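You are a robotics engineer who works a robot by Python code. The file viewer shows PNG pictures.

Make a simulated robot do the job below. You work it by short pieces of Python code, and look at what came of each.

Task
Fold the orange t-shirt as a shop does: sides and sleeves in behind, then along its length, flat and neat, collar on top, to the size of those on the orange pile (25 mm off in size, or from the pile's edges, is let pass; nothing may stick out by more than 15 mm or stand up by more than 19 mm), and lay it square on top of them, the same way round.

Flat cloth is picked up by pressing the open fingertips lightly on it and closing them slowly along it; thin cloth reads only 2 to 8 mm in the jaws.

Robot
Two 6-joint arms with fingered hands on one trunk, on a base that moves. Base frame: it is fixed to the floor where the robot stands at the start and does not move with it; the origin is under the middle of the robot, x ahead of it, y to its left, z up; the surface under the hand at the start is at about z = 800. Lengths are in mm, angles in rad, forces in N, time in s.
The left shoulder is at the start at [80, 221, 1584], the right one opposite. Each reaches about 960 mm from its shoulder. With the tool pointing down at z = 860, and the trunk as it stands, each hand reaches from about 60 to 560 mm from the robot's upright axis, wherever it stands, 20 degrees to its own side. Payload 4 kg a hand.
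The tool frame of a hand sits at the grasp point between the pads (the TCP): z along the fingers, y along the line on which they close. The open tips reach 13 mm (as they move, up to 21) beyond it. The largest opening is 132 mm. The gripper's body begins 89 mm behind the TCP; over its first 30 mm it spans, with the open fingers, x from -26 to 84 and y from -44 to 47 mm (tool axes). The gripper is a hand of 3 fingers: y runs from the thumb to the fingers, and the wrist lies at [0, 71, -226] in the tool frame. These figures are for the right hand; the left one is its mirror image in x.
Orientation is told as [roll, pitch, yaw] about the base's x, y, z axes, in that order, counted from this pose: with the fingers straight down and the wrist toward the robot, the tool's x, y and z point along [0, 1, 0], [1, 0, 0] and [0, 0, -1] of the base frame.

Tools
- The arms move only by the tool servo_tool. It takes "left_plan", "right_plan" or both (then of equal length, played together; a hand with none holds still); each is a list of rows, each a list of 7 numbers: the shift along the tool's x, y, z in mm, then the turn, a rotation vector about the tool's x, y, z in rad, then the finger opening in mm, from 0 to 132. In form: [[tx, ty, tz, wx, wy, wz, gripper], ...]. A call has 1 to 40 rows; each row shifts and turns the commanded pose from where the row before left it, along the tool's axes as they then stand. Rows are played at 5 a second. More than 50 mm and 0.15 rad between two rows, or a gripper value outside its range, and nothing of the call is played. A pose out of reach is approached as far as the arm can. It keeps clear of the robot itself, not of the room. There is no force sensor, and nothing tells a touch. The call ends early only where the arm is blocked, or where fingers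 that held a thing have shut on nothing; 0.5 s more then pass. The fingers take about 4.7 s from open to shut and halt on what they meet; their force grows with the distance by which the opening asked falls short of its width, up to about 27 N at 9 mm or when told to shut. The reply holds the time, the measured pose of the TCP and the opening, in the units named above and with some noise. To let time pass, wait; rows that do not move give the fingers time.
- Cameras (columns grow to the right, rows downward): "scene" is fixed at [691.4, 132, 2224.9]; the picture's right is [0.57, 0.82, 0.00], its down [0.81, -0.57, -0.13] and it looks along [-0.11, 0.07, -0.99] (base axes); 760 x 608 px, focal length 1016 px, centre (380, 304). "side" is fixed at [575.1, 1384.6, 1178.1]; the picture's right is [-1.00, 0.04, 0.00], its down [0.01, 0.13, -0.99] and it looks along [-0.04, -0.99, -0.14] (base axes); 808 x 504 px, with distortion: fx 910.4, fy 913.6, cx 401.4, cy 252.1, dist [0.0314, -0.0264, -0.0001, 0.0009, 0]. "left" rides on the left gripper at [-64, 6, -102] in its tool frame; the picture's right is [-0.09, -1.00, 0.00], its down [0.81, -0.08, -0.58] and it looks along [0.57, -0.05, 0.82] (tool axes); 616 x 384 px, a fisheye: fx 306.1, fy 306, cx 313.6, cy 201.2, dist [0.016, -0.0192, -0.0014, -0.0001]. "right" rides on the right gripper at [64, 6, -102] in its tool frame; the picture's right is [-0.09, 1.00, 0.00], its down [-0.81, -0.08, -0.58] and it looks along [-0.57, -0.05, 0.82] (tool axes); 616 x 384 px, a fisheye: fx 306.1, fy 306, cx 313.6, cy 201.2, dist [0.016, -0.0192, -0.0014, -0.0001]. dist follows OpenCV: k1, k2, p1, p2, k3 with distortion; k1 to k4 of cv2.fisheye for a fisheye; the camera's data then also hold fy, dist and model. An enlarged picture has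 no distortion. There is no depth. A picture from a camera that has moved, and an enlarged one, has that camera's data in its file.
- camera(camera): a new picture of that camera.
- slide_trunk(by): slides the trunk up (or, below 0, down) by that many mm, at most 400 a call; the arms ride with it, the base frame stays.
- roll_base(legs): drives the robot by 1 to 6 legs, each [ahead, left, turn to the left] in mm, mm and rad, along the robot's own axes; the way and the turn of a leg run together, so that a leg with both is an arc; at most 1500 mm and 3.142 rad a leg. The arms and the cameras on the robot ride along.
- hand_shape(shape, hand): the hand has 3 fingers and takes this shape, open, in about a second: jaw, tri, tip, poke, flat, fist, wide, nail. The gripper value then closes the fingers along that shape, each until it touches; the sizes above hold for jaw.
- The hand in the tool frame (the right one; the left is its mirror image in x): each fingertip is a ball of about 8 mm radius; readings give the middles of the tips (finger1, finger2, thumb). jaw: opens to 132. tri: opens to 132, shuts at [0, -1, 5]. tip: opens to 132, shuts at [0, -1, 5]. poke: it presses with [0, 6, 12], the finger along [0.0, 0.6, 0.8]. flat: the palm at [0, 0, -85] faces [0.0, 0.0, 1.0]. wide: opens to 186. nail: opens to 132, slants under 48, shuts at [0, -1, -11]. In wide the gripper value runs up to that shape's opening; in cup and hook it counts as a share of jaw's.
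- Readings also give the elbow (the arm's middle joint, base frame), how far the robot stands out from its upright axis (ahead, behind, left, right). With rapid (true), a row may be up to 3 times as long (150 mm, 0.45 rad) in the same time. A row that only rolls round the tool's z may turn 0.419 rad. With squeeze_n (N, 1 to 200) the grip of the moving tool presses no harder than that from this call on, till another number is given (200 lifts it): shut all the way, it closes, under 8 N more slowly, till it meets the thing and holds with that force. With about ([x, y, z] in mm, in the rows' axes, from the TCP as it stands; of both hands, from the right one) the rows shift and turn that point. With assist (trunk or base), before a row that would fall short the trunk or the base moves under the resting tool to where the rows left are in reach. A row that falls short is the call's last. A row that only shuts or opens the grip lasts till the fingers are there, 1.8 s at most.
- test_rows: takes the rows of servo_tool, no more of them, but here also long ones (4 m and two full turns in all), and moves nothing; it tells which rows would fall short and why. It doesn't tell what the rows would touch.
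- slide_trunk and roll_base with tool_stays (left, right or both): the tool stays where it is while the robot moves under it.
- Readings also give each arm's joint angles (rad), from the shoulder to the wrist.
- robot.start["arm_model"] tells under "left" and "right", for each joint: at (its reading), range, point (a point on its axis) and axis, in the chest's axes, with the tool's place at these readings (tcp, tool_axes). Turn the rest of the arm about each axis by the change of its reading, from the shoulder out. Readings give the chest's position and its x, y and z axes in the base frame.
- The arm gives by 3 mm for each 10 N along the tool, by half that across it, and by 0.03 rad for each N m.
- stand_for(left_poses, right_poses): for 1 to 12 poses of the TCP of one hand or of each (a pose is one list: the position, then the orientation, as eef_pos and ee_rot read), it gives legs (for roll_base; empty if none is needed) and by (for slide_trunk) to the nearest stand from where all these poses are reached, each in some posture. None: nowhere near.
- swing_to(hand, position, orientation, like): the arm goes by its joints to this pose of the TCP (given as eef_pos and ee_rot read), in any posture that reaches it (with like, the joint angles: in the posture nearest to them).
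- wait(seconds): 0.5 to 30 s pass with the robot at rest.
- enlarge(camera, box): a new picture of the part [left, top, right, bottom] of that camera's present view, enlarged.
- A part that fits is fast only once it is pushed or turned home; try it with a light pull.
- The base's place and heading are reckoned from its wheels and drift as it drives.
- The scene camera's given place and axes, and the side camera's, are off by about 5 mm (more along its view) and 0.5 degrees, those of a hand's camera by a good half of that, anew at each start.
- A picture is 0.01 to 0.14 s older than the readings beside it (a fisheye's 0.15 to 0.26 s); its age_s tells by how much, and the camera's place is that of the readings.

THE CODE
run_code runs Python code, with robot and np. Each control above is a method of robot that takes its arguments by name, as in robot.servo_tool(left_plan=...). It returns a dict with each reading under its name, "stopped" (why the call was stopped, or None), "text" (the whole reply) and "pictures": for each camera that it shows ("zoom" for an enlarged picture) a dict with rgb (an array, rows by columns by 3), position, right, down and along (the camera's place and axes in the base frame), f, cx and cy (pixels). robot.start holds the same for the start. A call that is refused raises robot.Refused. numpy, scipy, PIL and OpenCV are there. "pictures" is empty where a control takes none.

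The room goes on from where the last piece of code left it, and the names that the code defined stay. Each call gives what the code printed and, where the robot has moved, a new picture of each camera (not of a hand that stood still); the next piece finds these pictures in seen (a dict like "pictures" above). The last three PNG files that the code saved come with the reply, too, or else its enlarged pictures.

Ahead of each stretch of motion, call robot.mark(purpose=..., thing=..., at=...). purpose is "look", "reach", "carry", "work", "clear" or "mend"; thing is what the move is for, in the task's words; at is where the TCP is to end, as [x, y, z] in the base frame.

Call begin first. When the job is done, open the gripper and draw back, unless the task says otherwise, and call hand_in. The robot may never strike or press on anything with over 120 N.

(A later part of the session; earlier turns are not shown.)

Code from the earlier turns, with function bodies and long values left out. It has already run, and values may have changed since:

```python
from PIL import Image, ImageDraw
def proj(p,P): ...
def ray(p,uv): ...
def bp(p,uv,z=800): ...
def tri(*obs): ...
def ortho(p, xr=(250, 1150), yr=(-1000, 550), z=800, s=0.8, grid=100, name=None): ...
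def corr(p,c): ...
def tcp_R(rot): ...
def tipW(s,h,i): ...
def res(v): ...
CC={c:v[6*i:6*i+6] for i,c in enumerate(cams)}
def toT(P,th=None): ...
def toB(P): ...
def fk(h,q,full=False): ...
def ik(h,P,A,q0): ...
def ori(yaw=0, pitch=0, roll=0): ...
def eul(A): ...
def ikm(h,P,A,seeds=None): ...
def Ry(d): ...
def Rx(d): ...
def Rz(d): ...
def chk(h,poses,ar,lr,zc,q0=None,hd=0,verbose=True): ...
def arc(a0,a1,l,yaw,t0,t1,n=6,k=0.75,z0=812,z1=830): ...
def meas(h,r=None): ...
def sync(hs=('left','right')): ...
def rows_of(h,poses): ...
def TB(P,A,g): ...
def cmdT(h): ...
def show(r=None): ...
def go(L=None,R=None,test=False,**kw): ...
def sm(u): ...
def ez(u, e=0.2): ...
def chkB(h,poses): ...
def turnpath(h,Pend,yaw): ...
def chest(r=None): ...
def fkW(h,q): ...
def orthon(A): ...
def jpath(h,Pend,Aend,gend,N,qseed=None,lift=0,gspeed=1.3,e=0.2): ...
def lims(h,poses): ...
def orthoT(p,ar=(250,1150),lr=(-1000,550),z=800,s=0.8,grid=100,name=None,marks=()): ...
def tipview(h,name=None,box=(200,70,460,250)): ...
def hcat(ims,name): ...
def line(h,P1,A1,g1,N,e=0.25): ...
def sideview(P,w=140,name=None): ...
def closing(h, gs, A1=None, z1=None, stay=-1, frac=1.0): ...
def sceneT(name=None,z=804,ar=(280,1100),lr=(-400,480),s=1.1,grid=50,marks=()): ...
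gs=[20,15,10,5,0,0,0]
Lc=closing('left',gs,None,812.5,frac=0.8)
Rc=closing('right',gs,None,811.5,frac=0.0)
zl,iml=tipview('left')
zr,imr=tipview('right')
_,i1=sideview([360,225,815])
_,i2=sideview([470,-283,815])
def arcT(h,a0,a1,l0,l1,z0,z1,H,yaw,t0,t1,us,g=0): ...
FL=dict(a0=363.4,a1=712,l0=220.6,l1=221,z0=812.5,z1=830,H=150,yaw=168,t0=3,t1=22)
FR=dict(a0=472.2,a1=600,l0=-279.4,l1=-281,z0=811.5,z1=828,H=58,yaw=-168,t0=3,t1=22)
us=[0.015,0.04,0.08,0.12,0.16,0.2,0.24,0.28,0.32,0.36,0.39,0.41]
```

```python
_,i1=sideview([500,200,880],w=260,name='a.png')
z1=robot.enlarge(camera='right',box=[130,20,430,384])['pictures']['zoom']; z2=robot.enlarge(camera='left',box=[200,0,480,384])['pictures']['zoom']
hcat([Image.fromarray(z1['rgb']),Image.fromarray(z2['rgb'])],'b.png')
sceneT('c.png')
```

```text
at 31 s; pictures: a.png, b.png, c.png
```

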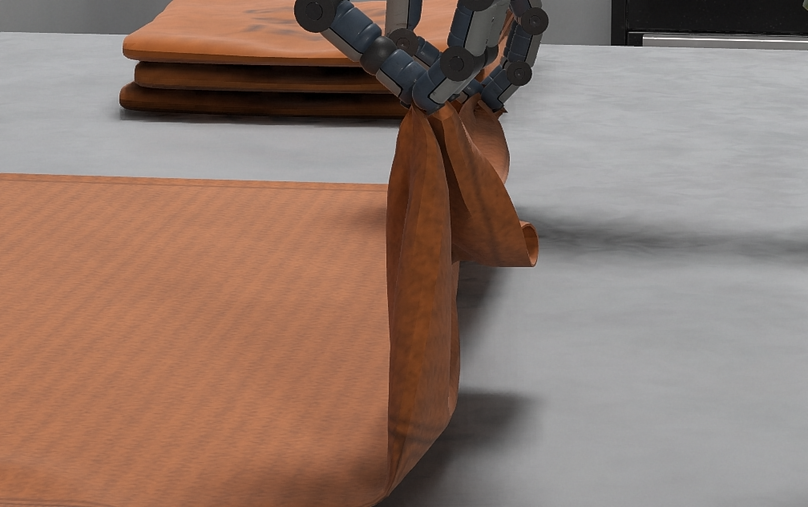

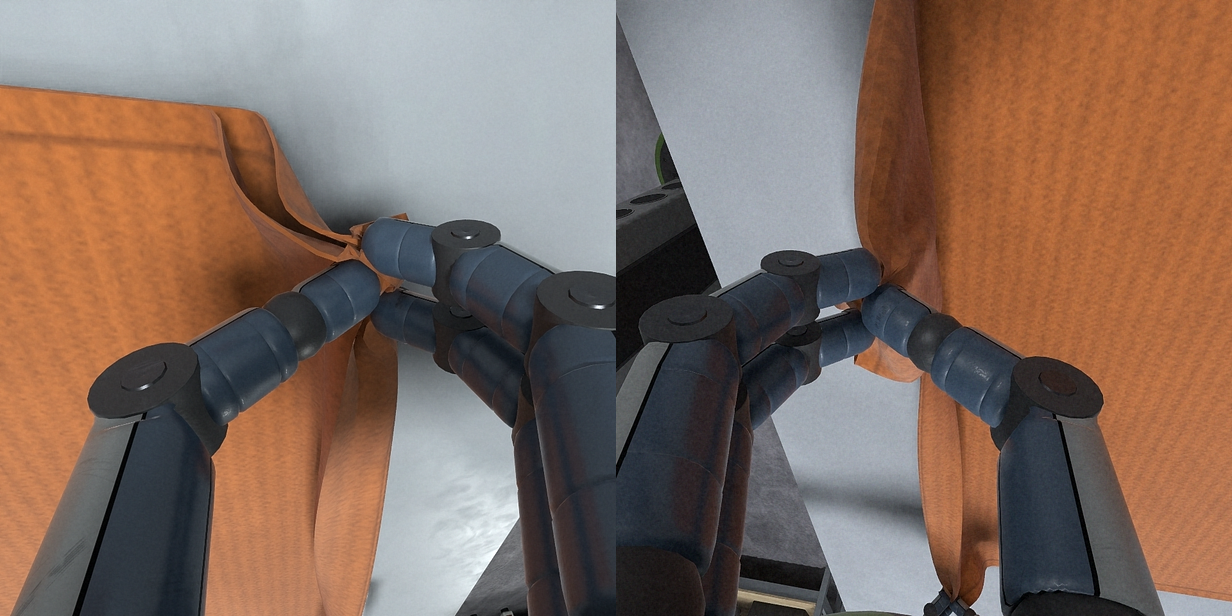

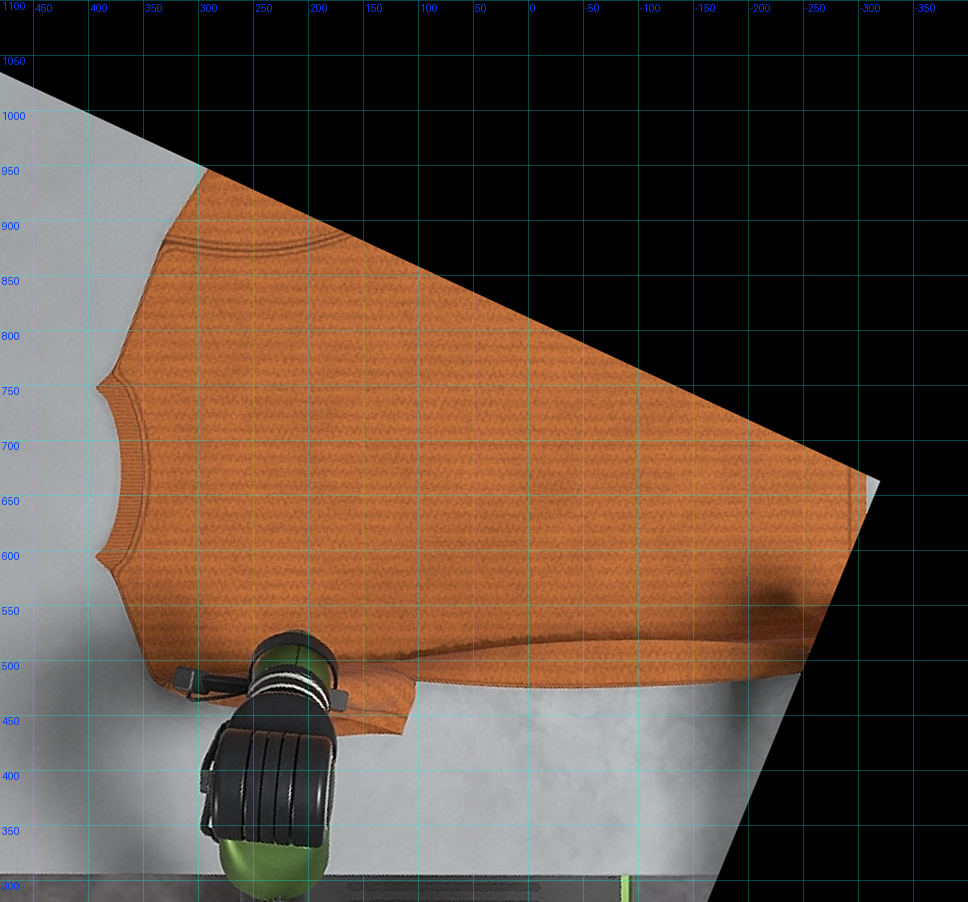

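```python
def blend(h,path):
    return path
us=[0.44,0.48,0.53,0.58,0.63,0.68,0.73,0.77,0.81,0.84,0.86]
L=[];R=[]
for u in us:
    w=(u-0.41)/0.59; th=np.pi*u
    L.append(TB([537.7-174.3*np.cos(th),221+5*min(1,2*w),812.5+19*u+150*np.sin(th)],Ry(10.8+18*w)@ori(168-7*min(1,3*w)),0))
    R.append(TB([536.1-63.9*np.cos(th)+6*w,-280-5*min(1,2*w),811.5+18*u+58*np.sin(th)],Ry(10.8+28*w)@ori(-168),0))
chkB('left',L); chkB('right',R)
r=go(L,R)
_,i1=sideview([600,200,850],w=260,name='a.png')
sceneT('c.png')
```

```text
left 3 [611. 119. 969.] err 0.0 [ 0.05  0.31  0.    1.94  0.23 -1.86  2.92] elbow [ 233.  229. 1018.]
left 7 [698. 105. 926.] err 0.0 [ 0.05  0.53  0.    1.44  0.23 -1.7   2.87] elbow [ 304.  232. 1060.]
left 10 [724. 101. 893.] err 0.0 [ 0.05  0.62  0.    1.19  0.22 -1.58  2.84] elbow [ 330.  233. 1081.]
right 3 [ 496. -376.  878.] err 0.0 [ 0.18  0.19  0.    1.82  0.2  -1.69  2.82] elbow [ 188. -240. 1001.]
right 7 [ 529. -384.  864.] err 0.0 [ 0.16  0.36  0.    1.53  0.17 -1.71  2.84] elbow [ 246. -247. 1025.]
right 10 [ 539. -386.  852.] err 0.0 [ 0.15  0.43  0.    1.38  0.15 -1.7   2.84] elbow [ 269. -249. 1037.]
t 38.0 stopped None base [58.7, -5.7, -0.181] chest [63.2, -6.1, 1361.8]
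left T [695.8 225.2 891.7] cmd [695.4 226.  892.7] rpy [  8.8 -23.  159.1] dA 0.007 g 6.3 tips [[-12.0, 5.9, 2.6], [12.3, 4.3, 3.1], [-0.1, -5.4, -0.2]] q [0.047, 0.607, 0.0, 1.223, 0.225, -1.593, 2.848]
right T [ 598.9 -285.   850.8] cmd [ 598.5 -285.   851.7] rpy [  -7.3  -31.2 -165.8] dA 0.005 g 9.6 tips [[11.4, 6.7, 3.3], [-12.7, 7.1, 3.9], [0.1, -5.7, 0.2]] q [0.154, 0.41, 0.0, 1.41, 0.154, -1.709, 2.84]
at 39 s; pictures: scene, right, left, side, a.png, c.png
```

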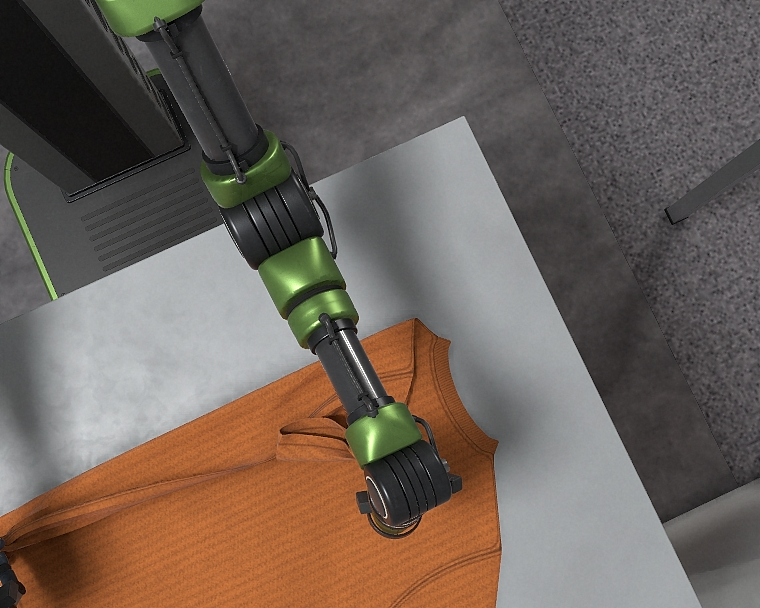

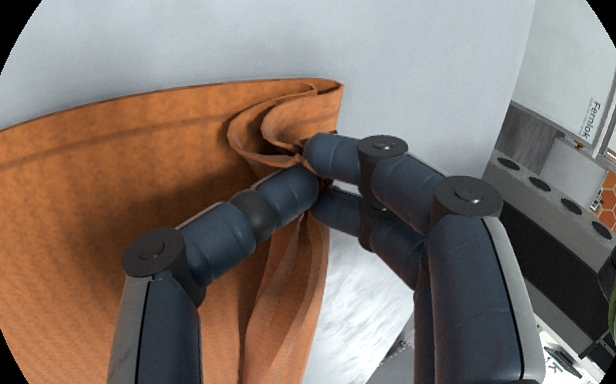

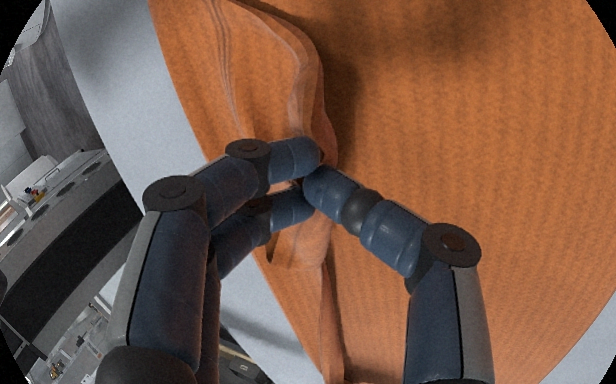

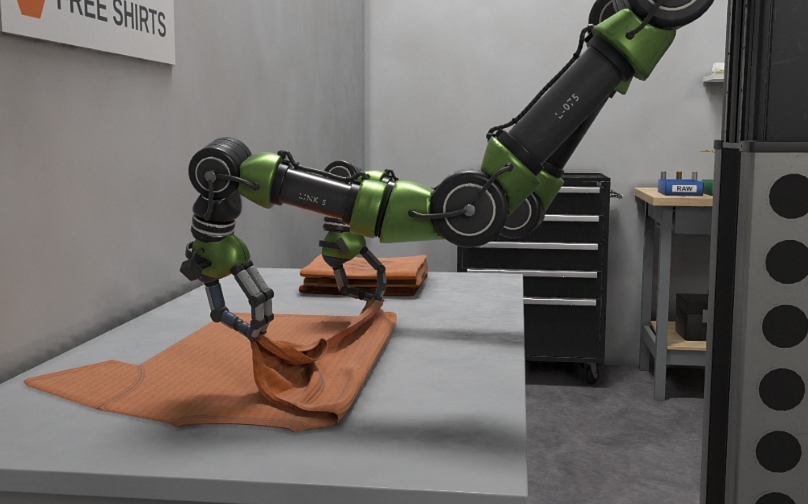

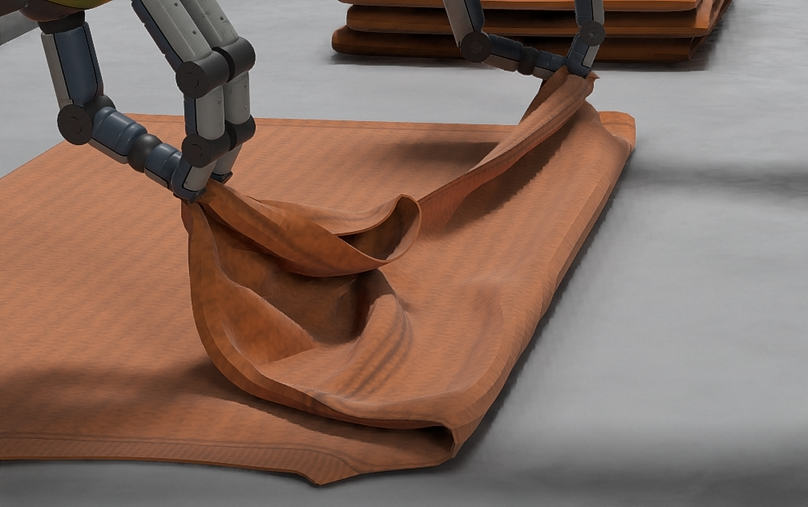

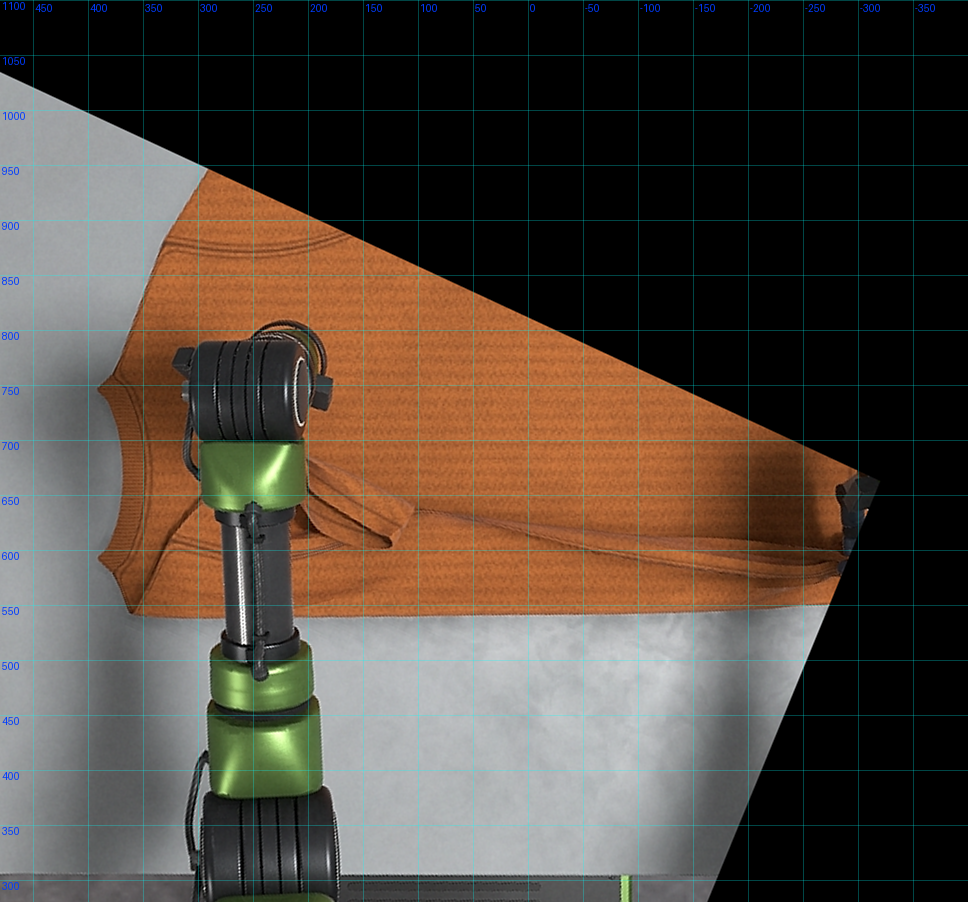

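```python
def sidepic(): return corr(robot.camera(camera='side')['pictures']['side'],CC['side'])
zs,i1=sideview([750,-300,810],w=240)
pr=robot.camera(camera='right')['pictures']['right']
hcat([orthoT(zs,(480,1000),(-400,100),z=805,s=1.2,grid=50),orthoT(pr,(480,800),(-400,-150),z=808,s=2,grid=20)],'a.png')
z1=robot.enlarge(camera='right',box=[170,40,410,280])['pictures']['zoom']; z2=robot.enlarge(camera='left',box=[150,0,450,384])['pictures']['zoom']
hcat([Image.fromarray(z1['rgb']),Image.fromarray(z2['rgb'])],'b.png')
```

```text
at 44 s; pictures: a.png, b.png
```

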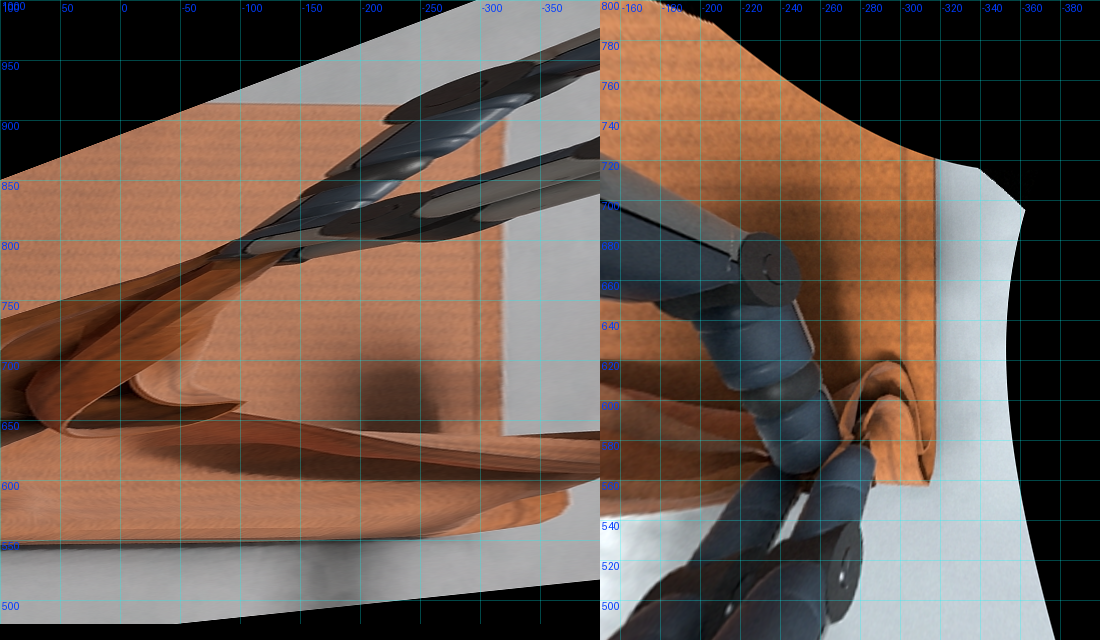

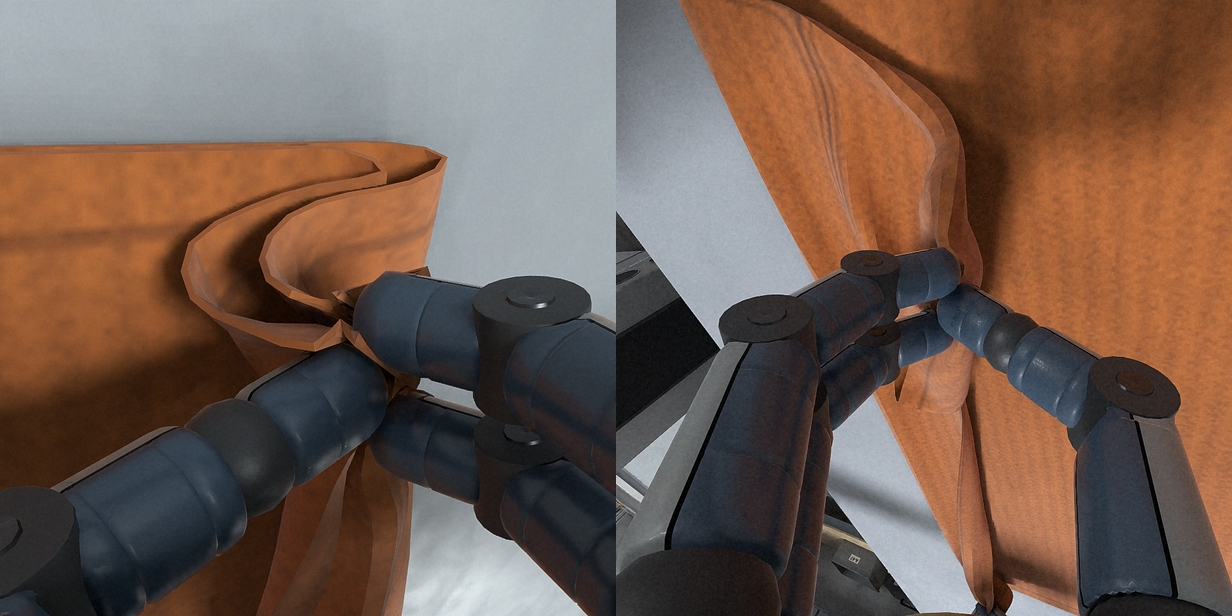

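```python
robot.mark(purpose='work',thing='near side and sleeve of the orange t-shirt',at=[float(x) for x in toB([575,-288,840])])
L=line('left',[705,227,875],Ry(28)@ori(161),0,6)
R=line('right',[552,-289,880],Ry(42)@ori(-168),0,6)
chkB('left',L); chkB('right',R)
r=go(L,R)
_,i1=sideview([600,200,850],w=260,name='a.png')
pr=robot.camera(camera='right')['pictures']['right']
hcat([sceneT(ar=(450,900),s=1),orthoT(pr,(480,700),(-400,-150),z=808,s=2,grid=20)],'c.png')
```

```text
left 3 [731. 100. 880.] err 0.0 [ 0.05  0.67  0.    1.07  0.22 -1.55  2.84] elbow [ 343.  233. 1093.]
left 5 [734. 100. 875.] err 0.0 [ 0.05  0.69  0.    1.01  0.22 -1.53  2.83] elbow [ 349.  234. 1099.]
right 3 [ 506. -382.  872.] err 0.0 [ 0.16  0.41  0.    1.44  0.14 -1.87  2.86] elbow [ 264. -250. 1034.]
right 5 [ 493. -381.  880.] err 0.0 [ 0.16  0.41  0.    1.45  0.13 -1.93  2.86] elbow [ 262. -250. 1033.]
t 47.2 stopped None base [58.7, -5.7, -0.181] chest [63.3, -6.2, 1361.8]
left T [705.6 226.2 875.1] cmd [705. 227. 875.] rpy [  9.7 -26.2 158.8] dA 0.004 g 5.2 tips [[-12.0, 5.9, 2.6], [12.3, 4.3, 3.1], [0.0, -3.6, 0.4]] q [0.045, 0.677, 0.0, 1.045, 0.218, -1.545, 2.84]
right T [ 552.6 -289.2  878.9] cmd [ 552. -289.  880.] rpy [ -10.8  -41.  -163.8] dA 0.004 g 9.2 tips [[11.4, 6.7, 3.3], [-12.7, 7.1, 3.9], [0.2, -5.5, 0.2]] q [0.164, 0.4, 0.0, 1.468, 0.134, -1.932, 2.854]
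at 48 s; pictures: scene, right, left, side, a.png, c.png
```

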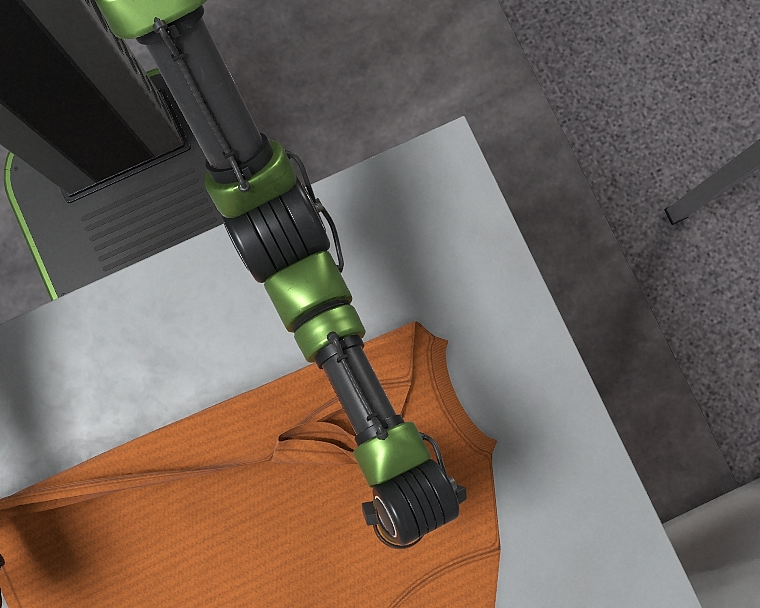

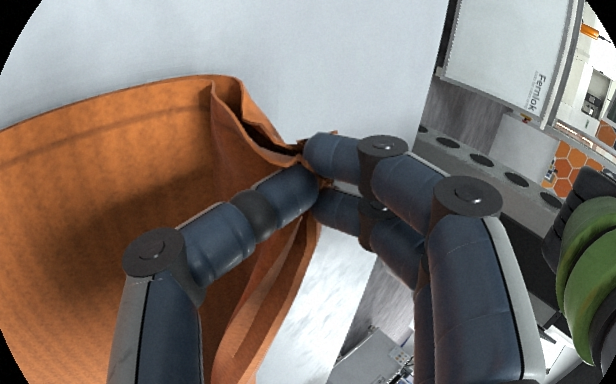

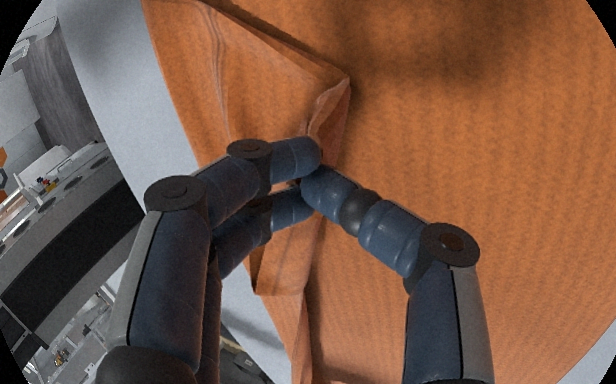

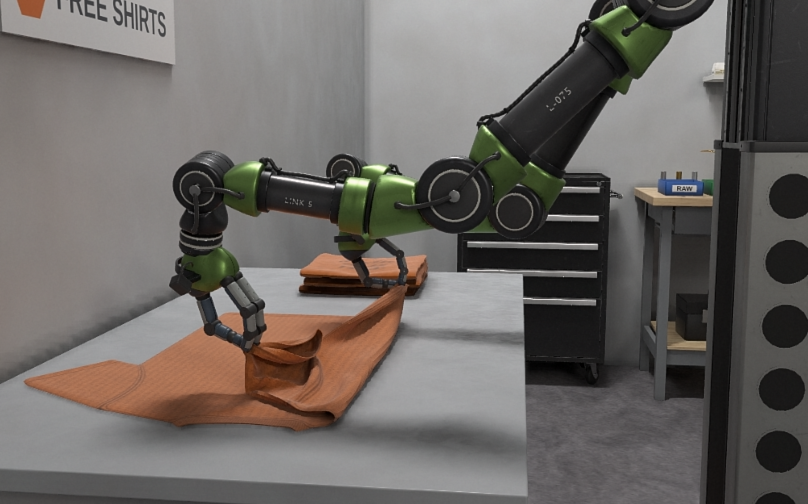

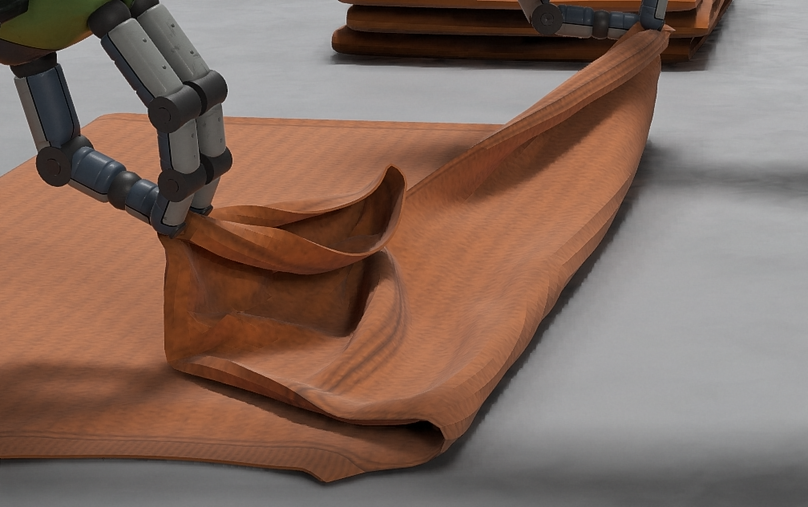

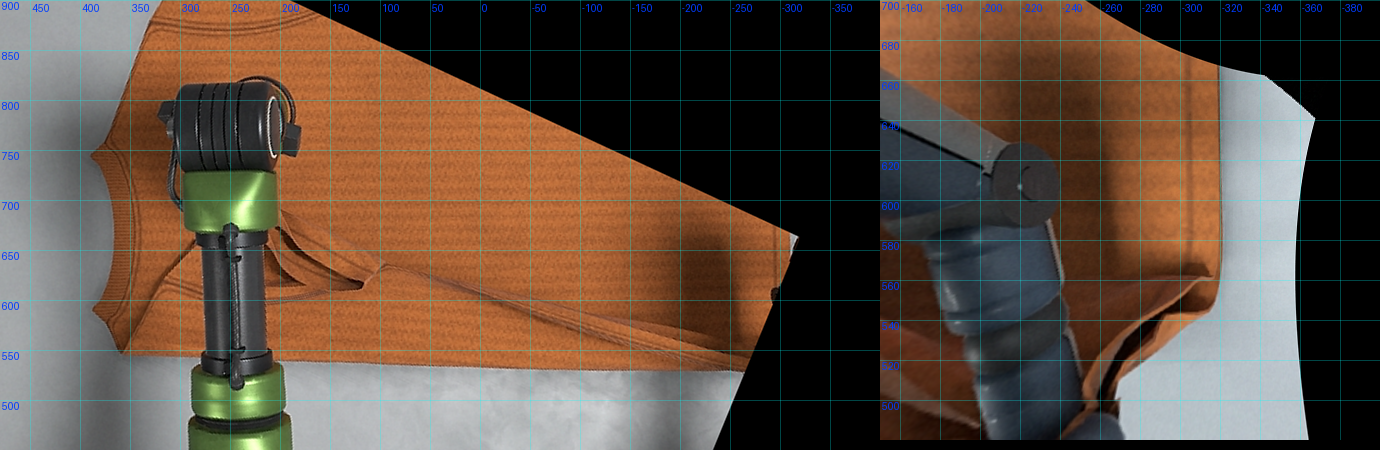

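```python
L=line('left',[720,227,830],Ry(32)@ori(161),0,8)
R=[]
for i in range(1,9):
    u=float(ez(i/8,0.25)); R.append(TB([552+26*np.sin(u*np.pi/2),-289-2*u,880-50*u**1.3],Ry(42+3*u)@ori(-168),0))
chkB('left',L); chkB('right',R)
r=go(L,R)
_,i1=sideview([620,200,840],w=260,name='a.png')
pr=robot.camera(camera='right')['pictures']['right']
hcat([sceneT(ar=(450,900),s=1),orthoT(pr,(480,700),(-400,-150),z=808,s=2,grid=20)],'c.png')
```

```text
left 3 [741.  99. 852.] err 0.0 [ 0.05  0.76  0.    0.82  0.22 -1.44  2.81] elbow [ 366.  234. 1118.]
left 7 [749.  97. 830.] err 0.0 [ 0.05  0.88  0.    0.52  0.22 -1.3   2.78] elbow [ 393.  235. 1153.]
right 3 [ 511. -386.  860.] err 0.0 [ 0.16  0.47  0.    1.29  0.12 -1.85  2.85] elbow [ 281. -252. 1045.]
right 7 [ 518. -388.  830.] err 0.0 [ 0.15  0.51  0.    1.14  0.12 -1.76  2.84] elbow [ 293. -254. 1053.]
t 51.5 stopped None base [58.7, -5.7, -0.181] chest [63.5, -6.3, 1361.8]
left T [721.  226.6 829.8] cmd [720. 227. 830.] rpy [ 11.5 -30.1 157.9] dA 0.001 g 5.2 tips [[-12.0, 5.9, 2.6], [12.3, 4.3, 3.1], [0.0, -3.6, 0.4]] q [0.044, 0.85, 0.0, 0.586, 0.222, -1.333, 2.793]
right T [ 578.6 -291.2  828.7] cmd [ 578. -291.  830.] rpy [ -11.7  -43.6 -163.2] dA 0.003 g 9.2 tips [[11.4, 6.7, 3.3], [-12.7, 7.1, 3.9], [0.2, -5.5, 0.2]] q [0.155, 0.492, 0.0, 1.161, 0.119, -1.765, 2.84]
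at 52 s; pictures: scene, right, left, side, a.png, c.png
```

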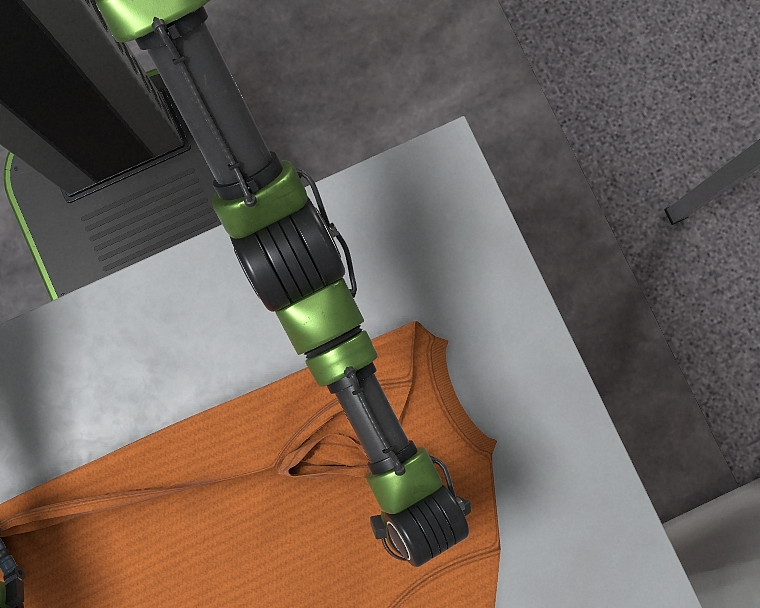

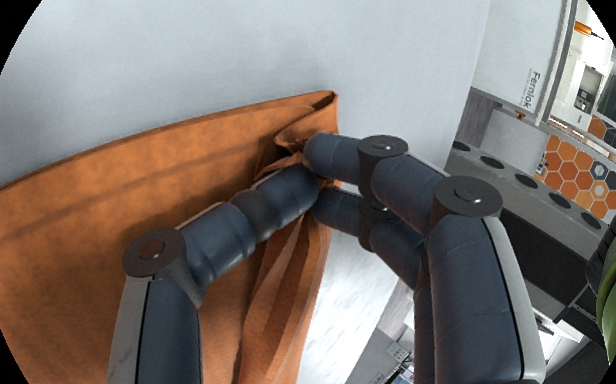

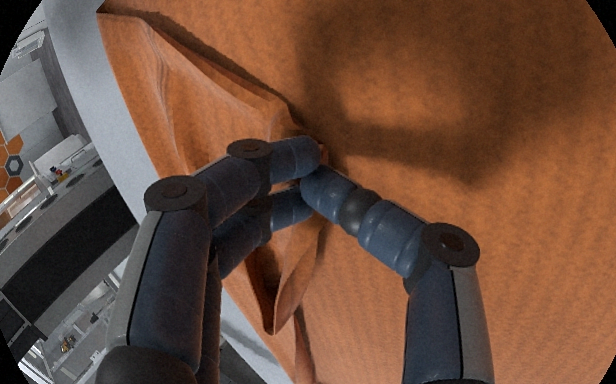

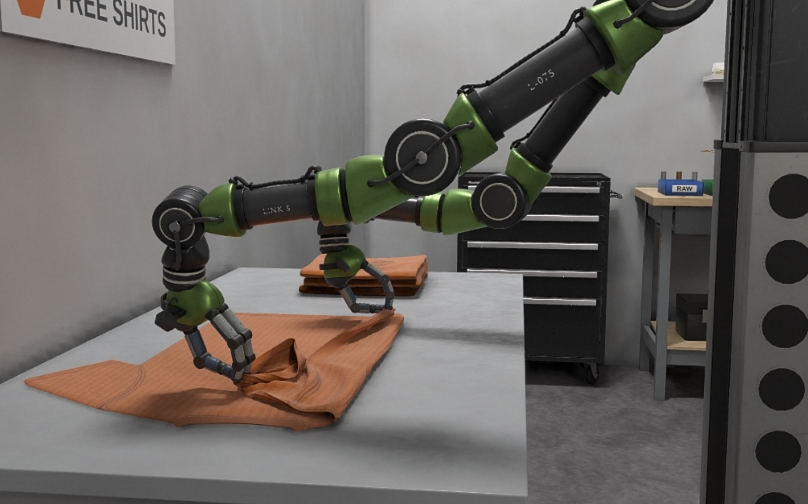

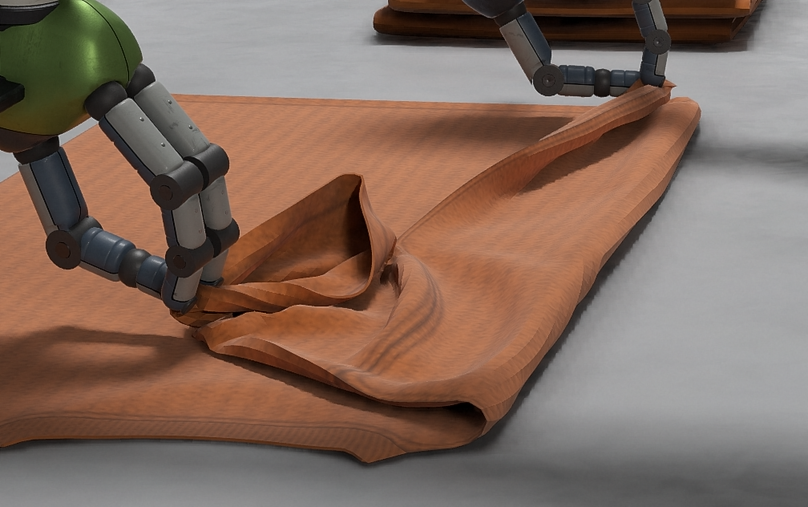

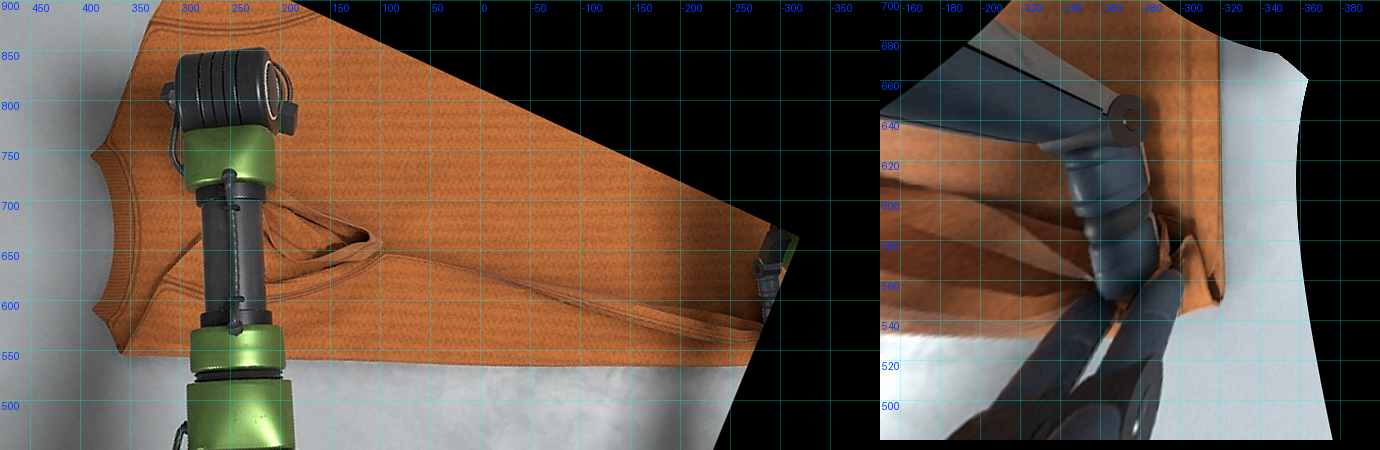

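```python
robot.mark(purpose='clear',thing='near side and sleeve of the orange t-shirt',at=[float(x) for x in toB([745,227,835])])
gs=[8,13,18,23,28,32,36]
L=[TB([720+a,227,830+z],Ry(32-t)@ori(161),g) for a,z,t,g in zip([0,0,2,6,11,16,20],[0,1,2,3,4,4,4],[0,1,3,5,8,11,14],gs)]
R=[TB([578+a,-291,830+z],Ry(45-t)@ori(-168),g) for a,z,t,g in zip([0,1,4,9,15,22,28],[0,1,2,3,3,3,3],[0,2,5,9,13,17,20],gs)]
r=go(L,R)
_,i1=sideview([640,200,840],w=260,name='a.png')
pr=robot.camera(camera='right')['pictures']['right']
hcat([sceneT(ar=(450,900),s=1),orthoT(pr,(480,700),(-400,-150),z=808,s=2,grid=20)],'c.png')
```

```text
t 53.9 stopped None base [58.7, -5.7, -0.181] chest [63.1, -6.3, 1361.8]
left T [740.  226.5 833.9] cmd [740. 227. 834.] rpy [  5.9 -17.2 160.1] dA 0.004 g 35.1 tips [[-11.9, 26.8, 4.7], [12.3, 25.3, 4.9], [-1.0, -27.2, 3.5]] q [0.045, 0.66, 0.0, 0.97, 0.23, -1.288, 2.78]
right T [ 606.7 -291.1  832.1] cmd [ 606. -291.  833.] rpy [  -5.4  -24.5 -166.7] dA 0.004 g 35.5 tips [[12.3, 25.9, 4.5], [-12.3, 25.5, 5.3], [0.0, -26.7, 4.3]] q [0.171, 0.353, 0.0, 1.457, 0.175, -1.585, 2.806]
at 54 s; pictures: scene, right, left, side, a.png, c.png
```

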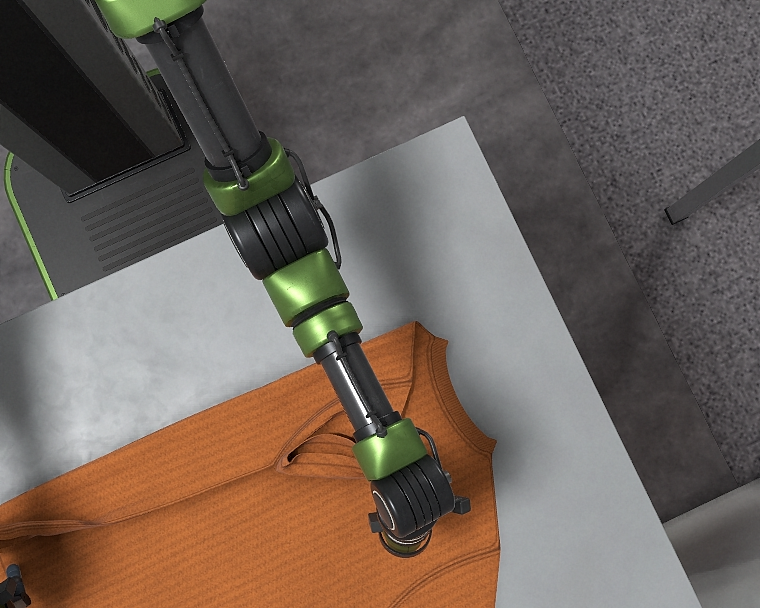

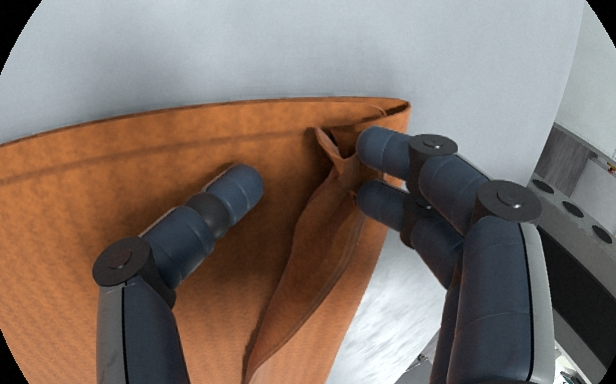

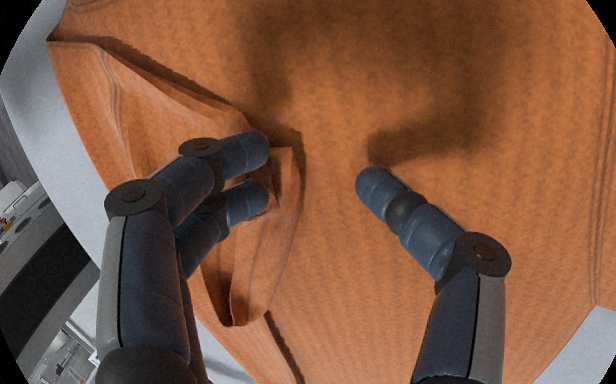

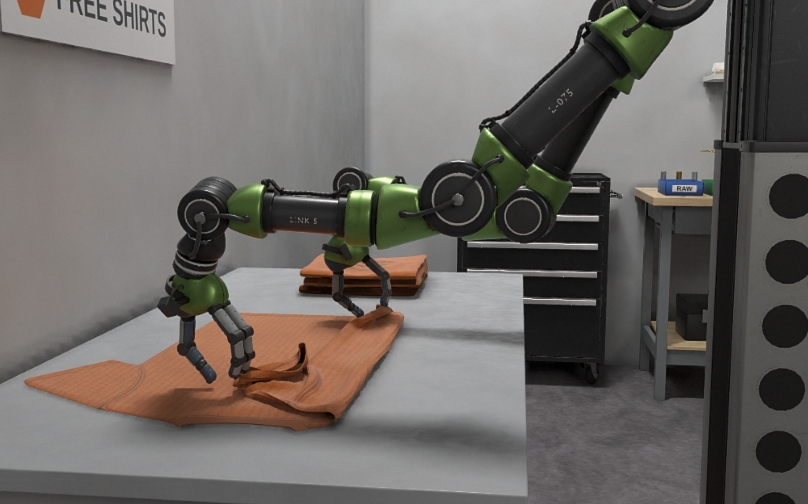

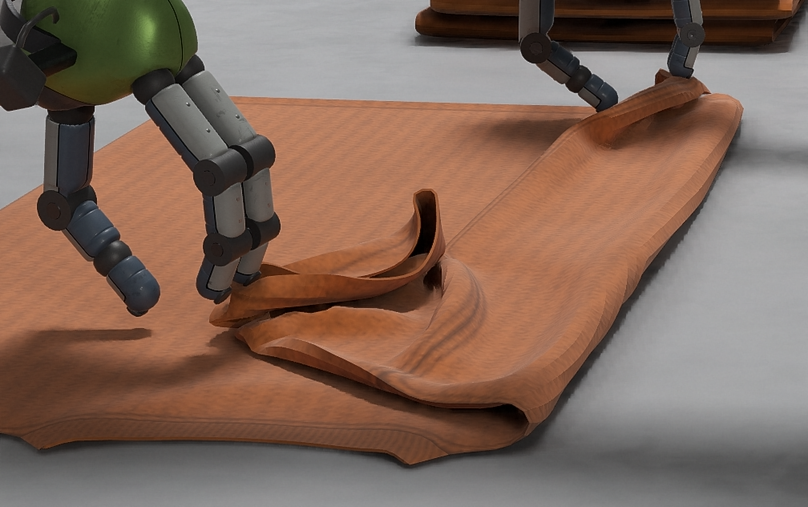

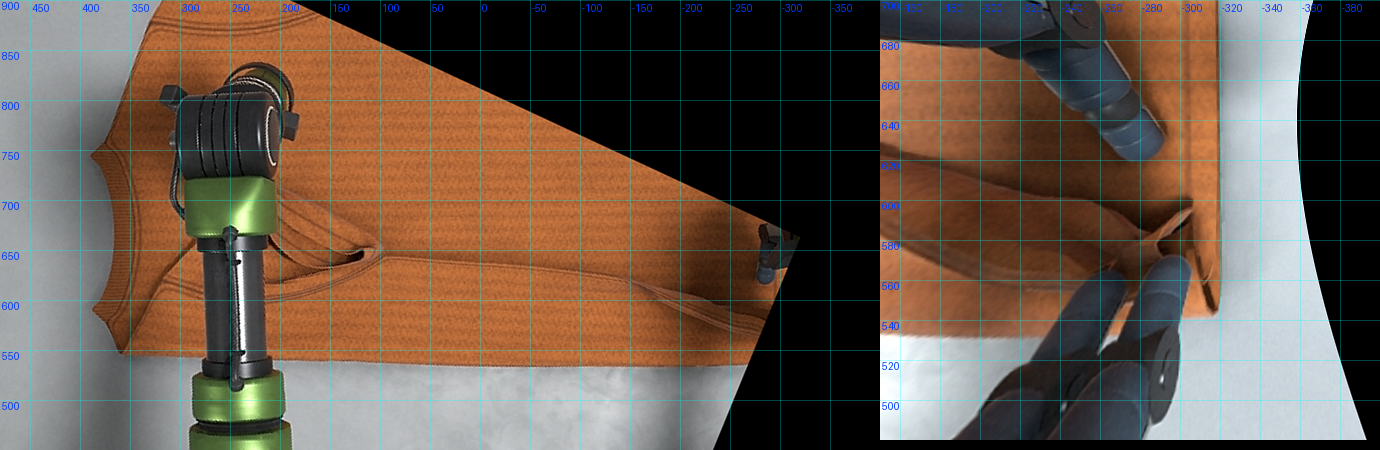

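```python
robot.mark(purpose='work',thing='near side and sleeve of the orange t-shirt',at=[float(x) for x in toB([815,222,850])])
L=[TB([740+a,227+l,z],Ry(t)@ori(161),36) for a,l,z,t in zip([6,16,28,42,56,68,76,80],[0,0,0,0,0,0,0,0],[833,832,832,832,833,838,848,860],[15,11,7,4,2,0,0,0])]
R=[TB([606+a,-291,z],Ry(t)@ori(-168),36) for a,z,t in zip([5,13,23,35,47,58,66,70],[832,831,831,831,832,837,847,860],[21,16,11,6,3,0,0,0])]
chkB('left',L)
r=go(L,R)
_,i1=sideview([640,200,840],w=260,name='a.png')
pr=robot.camera(camera='right')['pictures']['right']
hcat([sceneT(ar=(450,900),s=1),orthoT(pr,(480,700),(-400,-150),z=808,s=2,grid=20)],'c.png')
```

```text
left 3 [810.  86. 832.] err 0.0 [ 0.05  0.62  0.    1.01  0.27 -1.06  2.71] elbow [ 329.  233. 1080.]
left 7 [847.  80. 860.] err 0.0 [ 0.05  0.7   0.    0.94  0.28 -1.    2.69] elbow [ 351.  234. 1101.]
t 56.2 stopped None base [58.7, -5.7, -0.181] chest [63.0, -6.2, 1361.8]
left T [819.7 226.4 860. ] cmd [820. 227. 860.] rpy [ -0.1   0.  160.9] dA 0.003 g 35.1 tips [[-11.9, 26.8, 4.7], [12.3, 25.3, 4.9], [-1.0, -27.2, 3.5]] q [0.044, 0.681, 0.0, 0.981, 0.278, -1.012, 2.702]
right T [ 675.5 -291.1  858.9] cmd [ 676. -291.  860.] rpy [  -0.2   -0.1 -167.8] dA 0.005 g 35.9 tips [[12.3, 25.9, 4.5], [-12.3, 25.5, 5.3], [0.0, -26.7, 4.3]] q [0.185, 0.276, 0.0, 1.625, 0.271, -1.255, 2.74]
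at 56 s; pictures: scene, right, left, side, a.png, c.png
```

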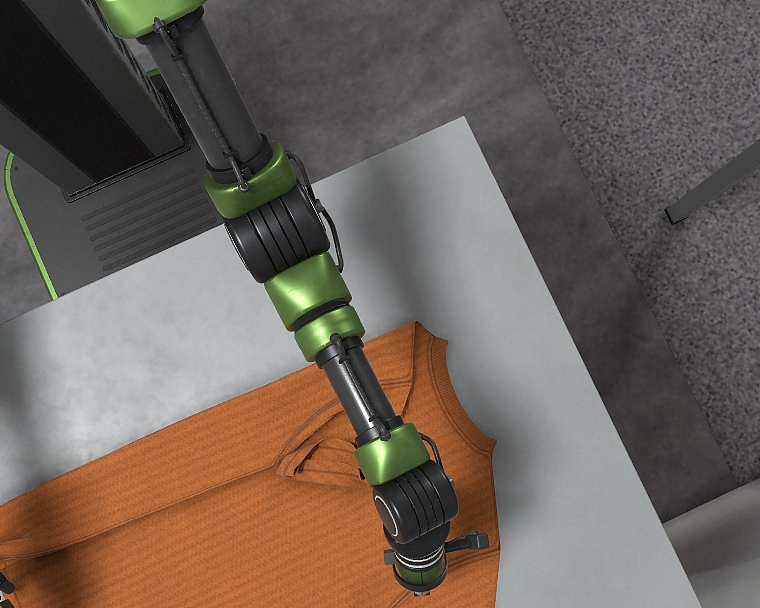

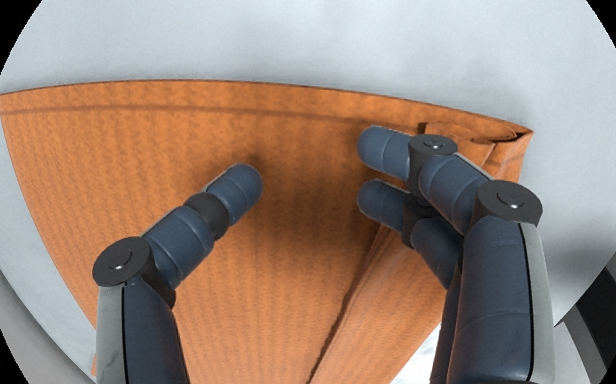

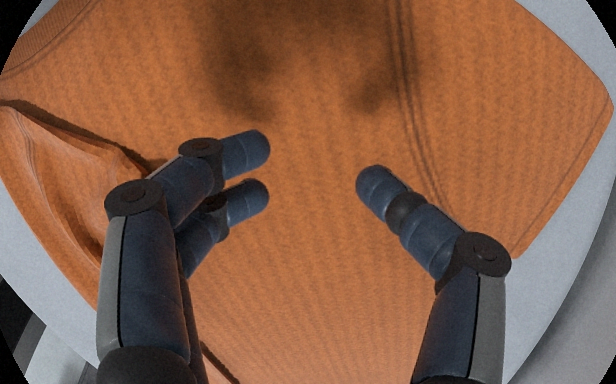

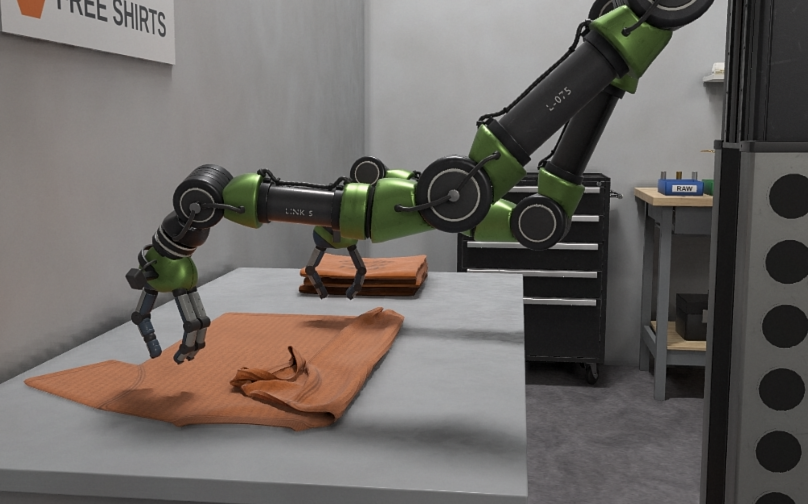

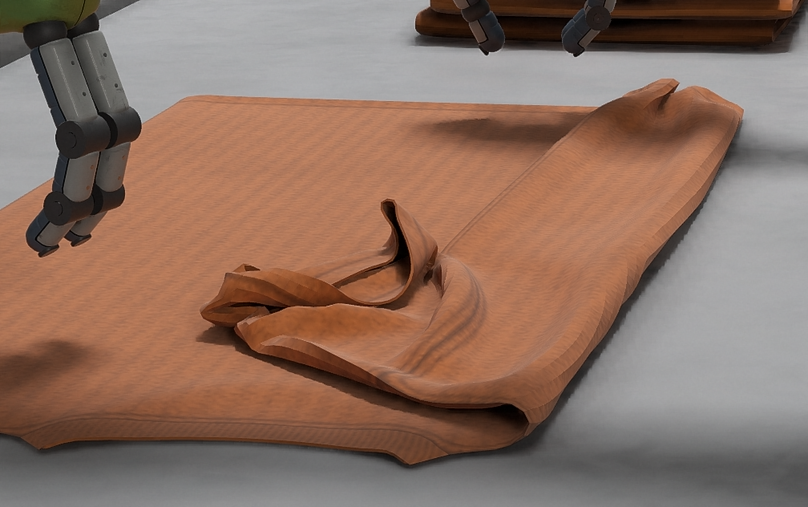

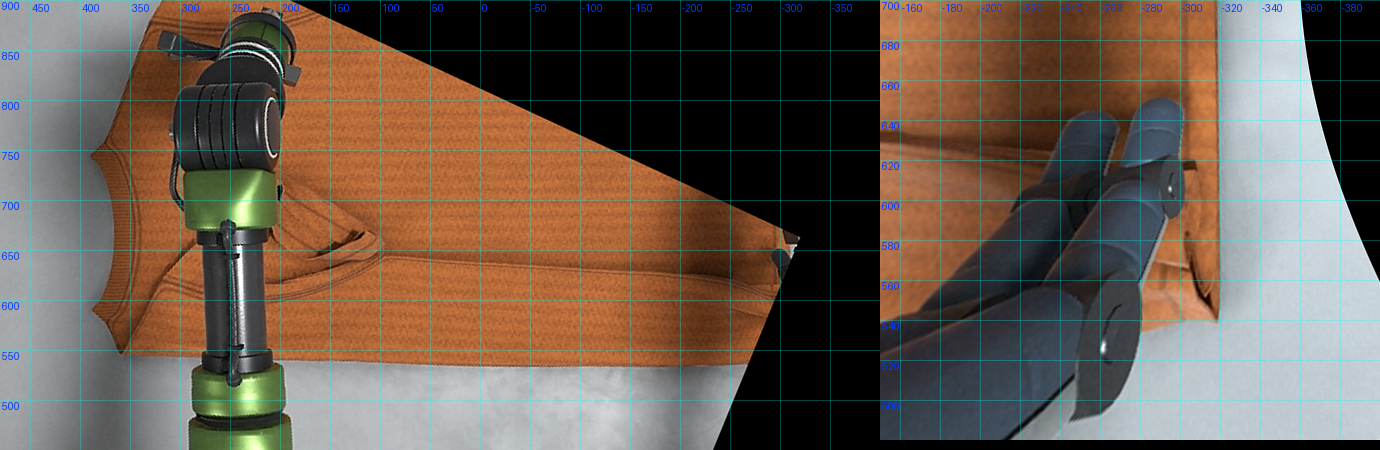

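```python
_,i1=sideview([675,200,825],w=134); _,i2=sideview([590,-290,820],w=134); hcat([i1,i2],'a.png')
z=robot.enlarge(camera='scene',box=[260,390,410,510])['pictures']['zoom']
z2=robot.enlarge(camera='left',box=[0,70,220,330])['pictures']['zoom']
hcat([Image.fromarray(z['rgb']),Image.fromarray(z2['rgb'])],'b.png')
z3=robot.enlarge(camera='right',box=[360,90,550,260])['pictures']['zoom']
z4=robot.enlarge(camera='scene',box=[0,480,127,590])['pictures']['zoom']
hcat([Image.fromarray(z3['rgb']),Image.fromarray(z4['rgb'])],'c.png')
```

```text
at 56 s; pictures: a.png, b.png, c.png
```

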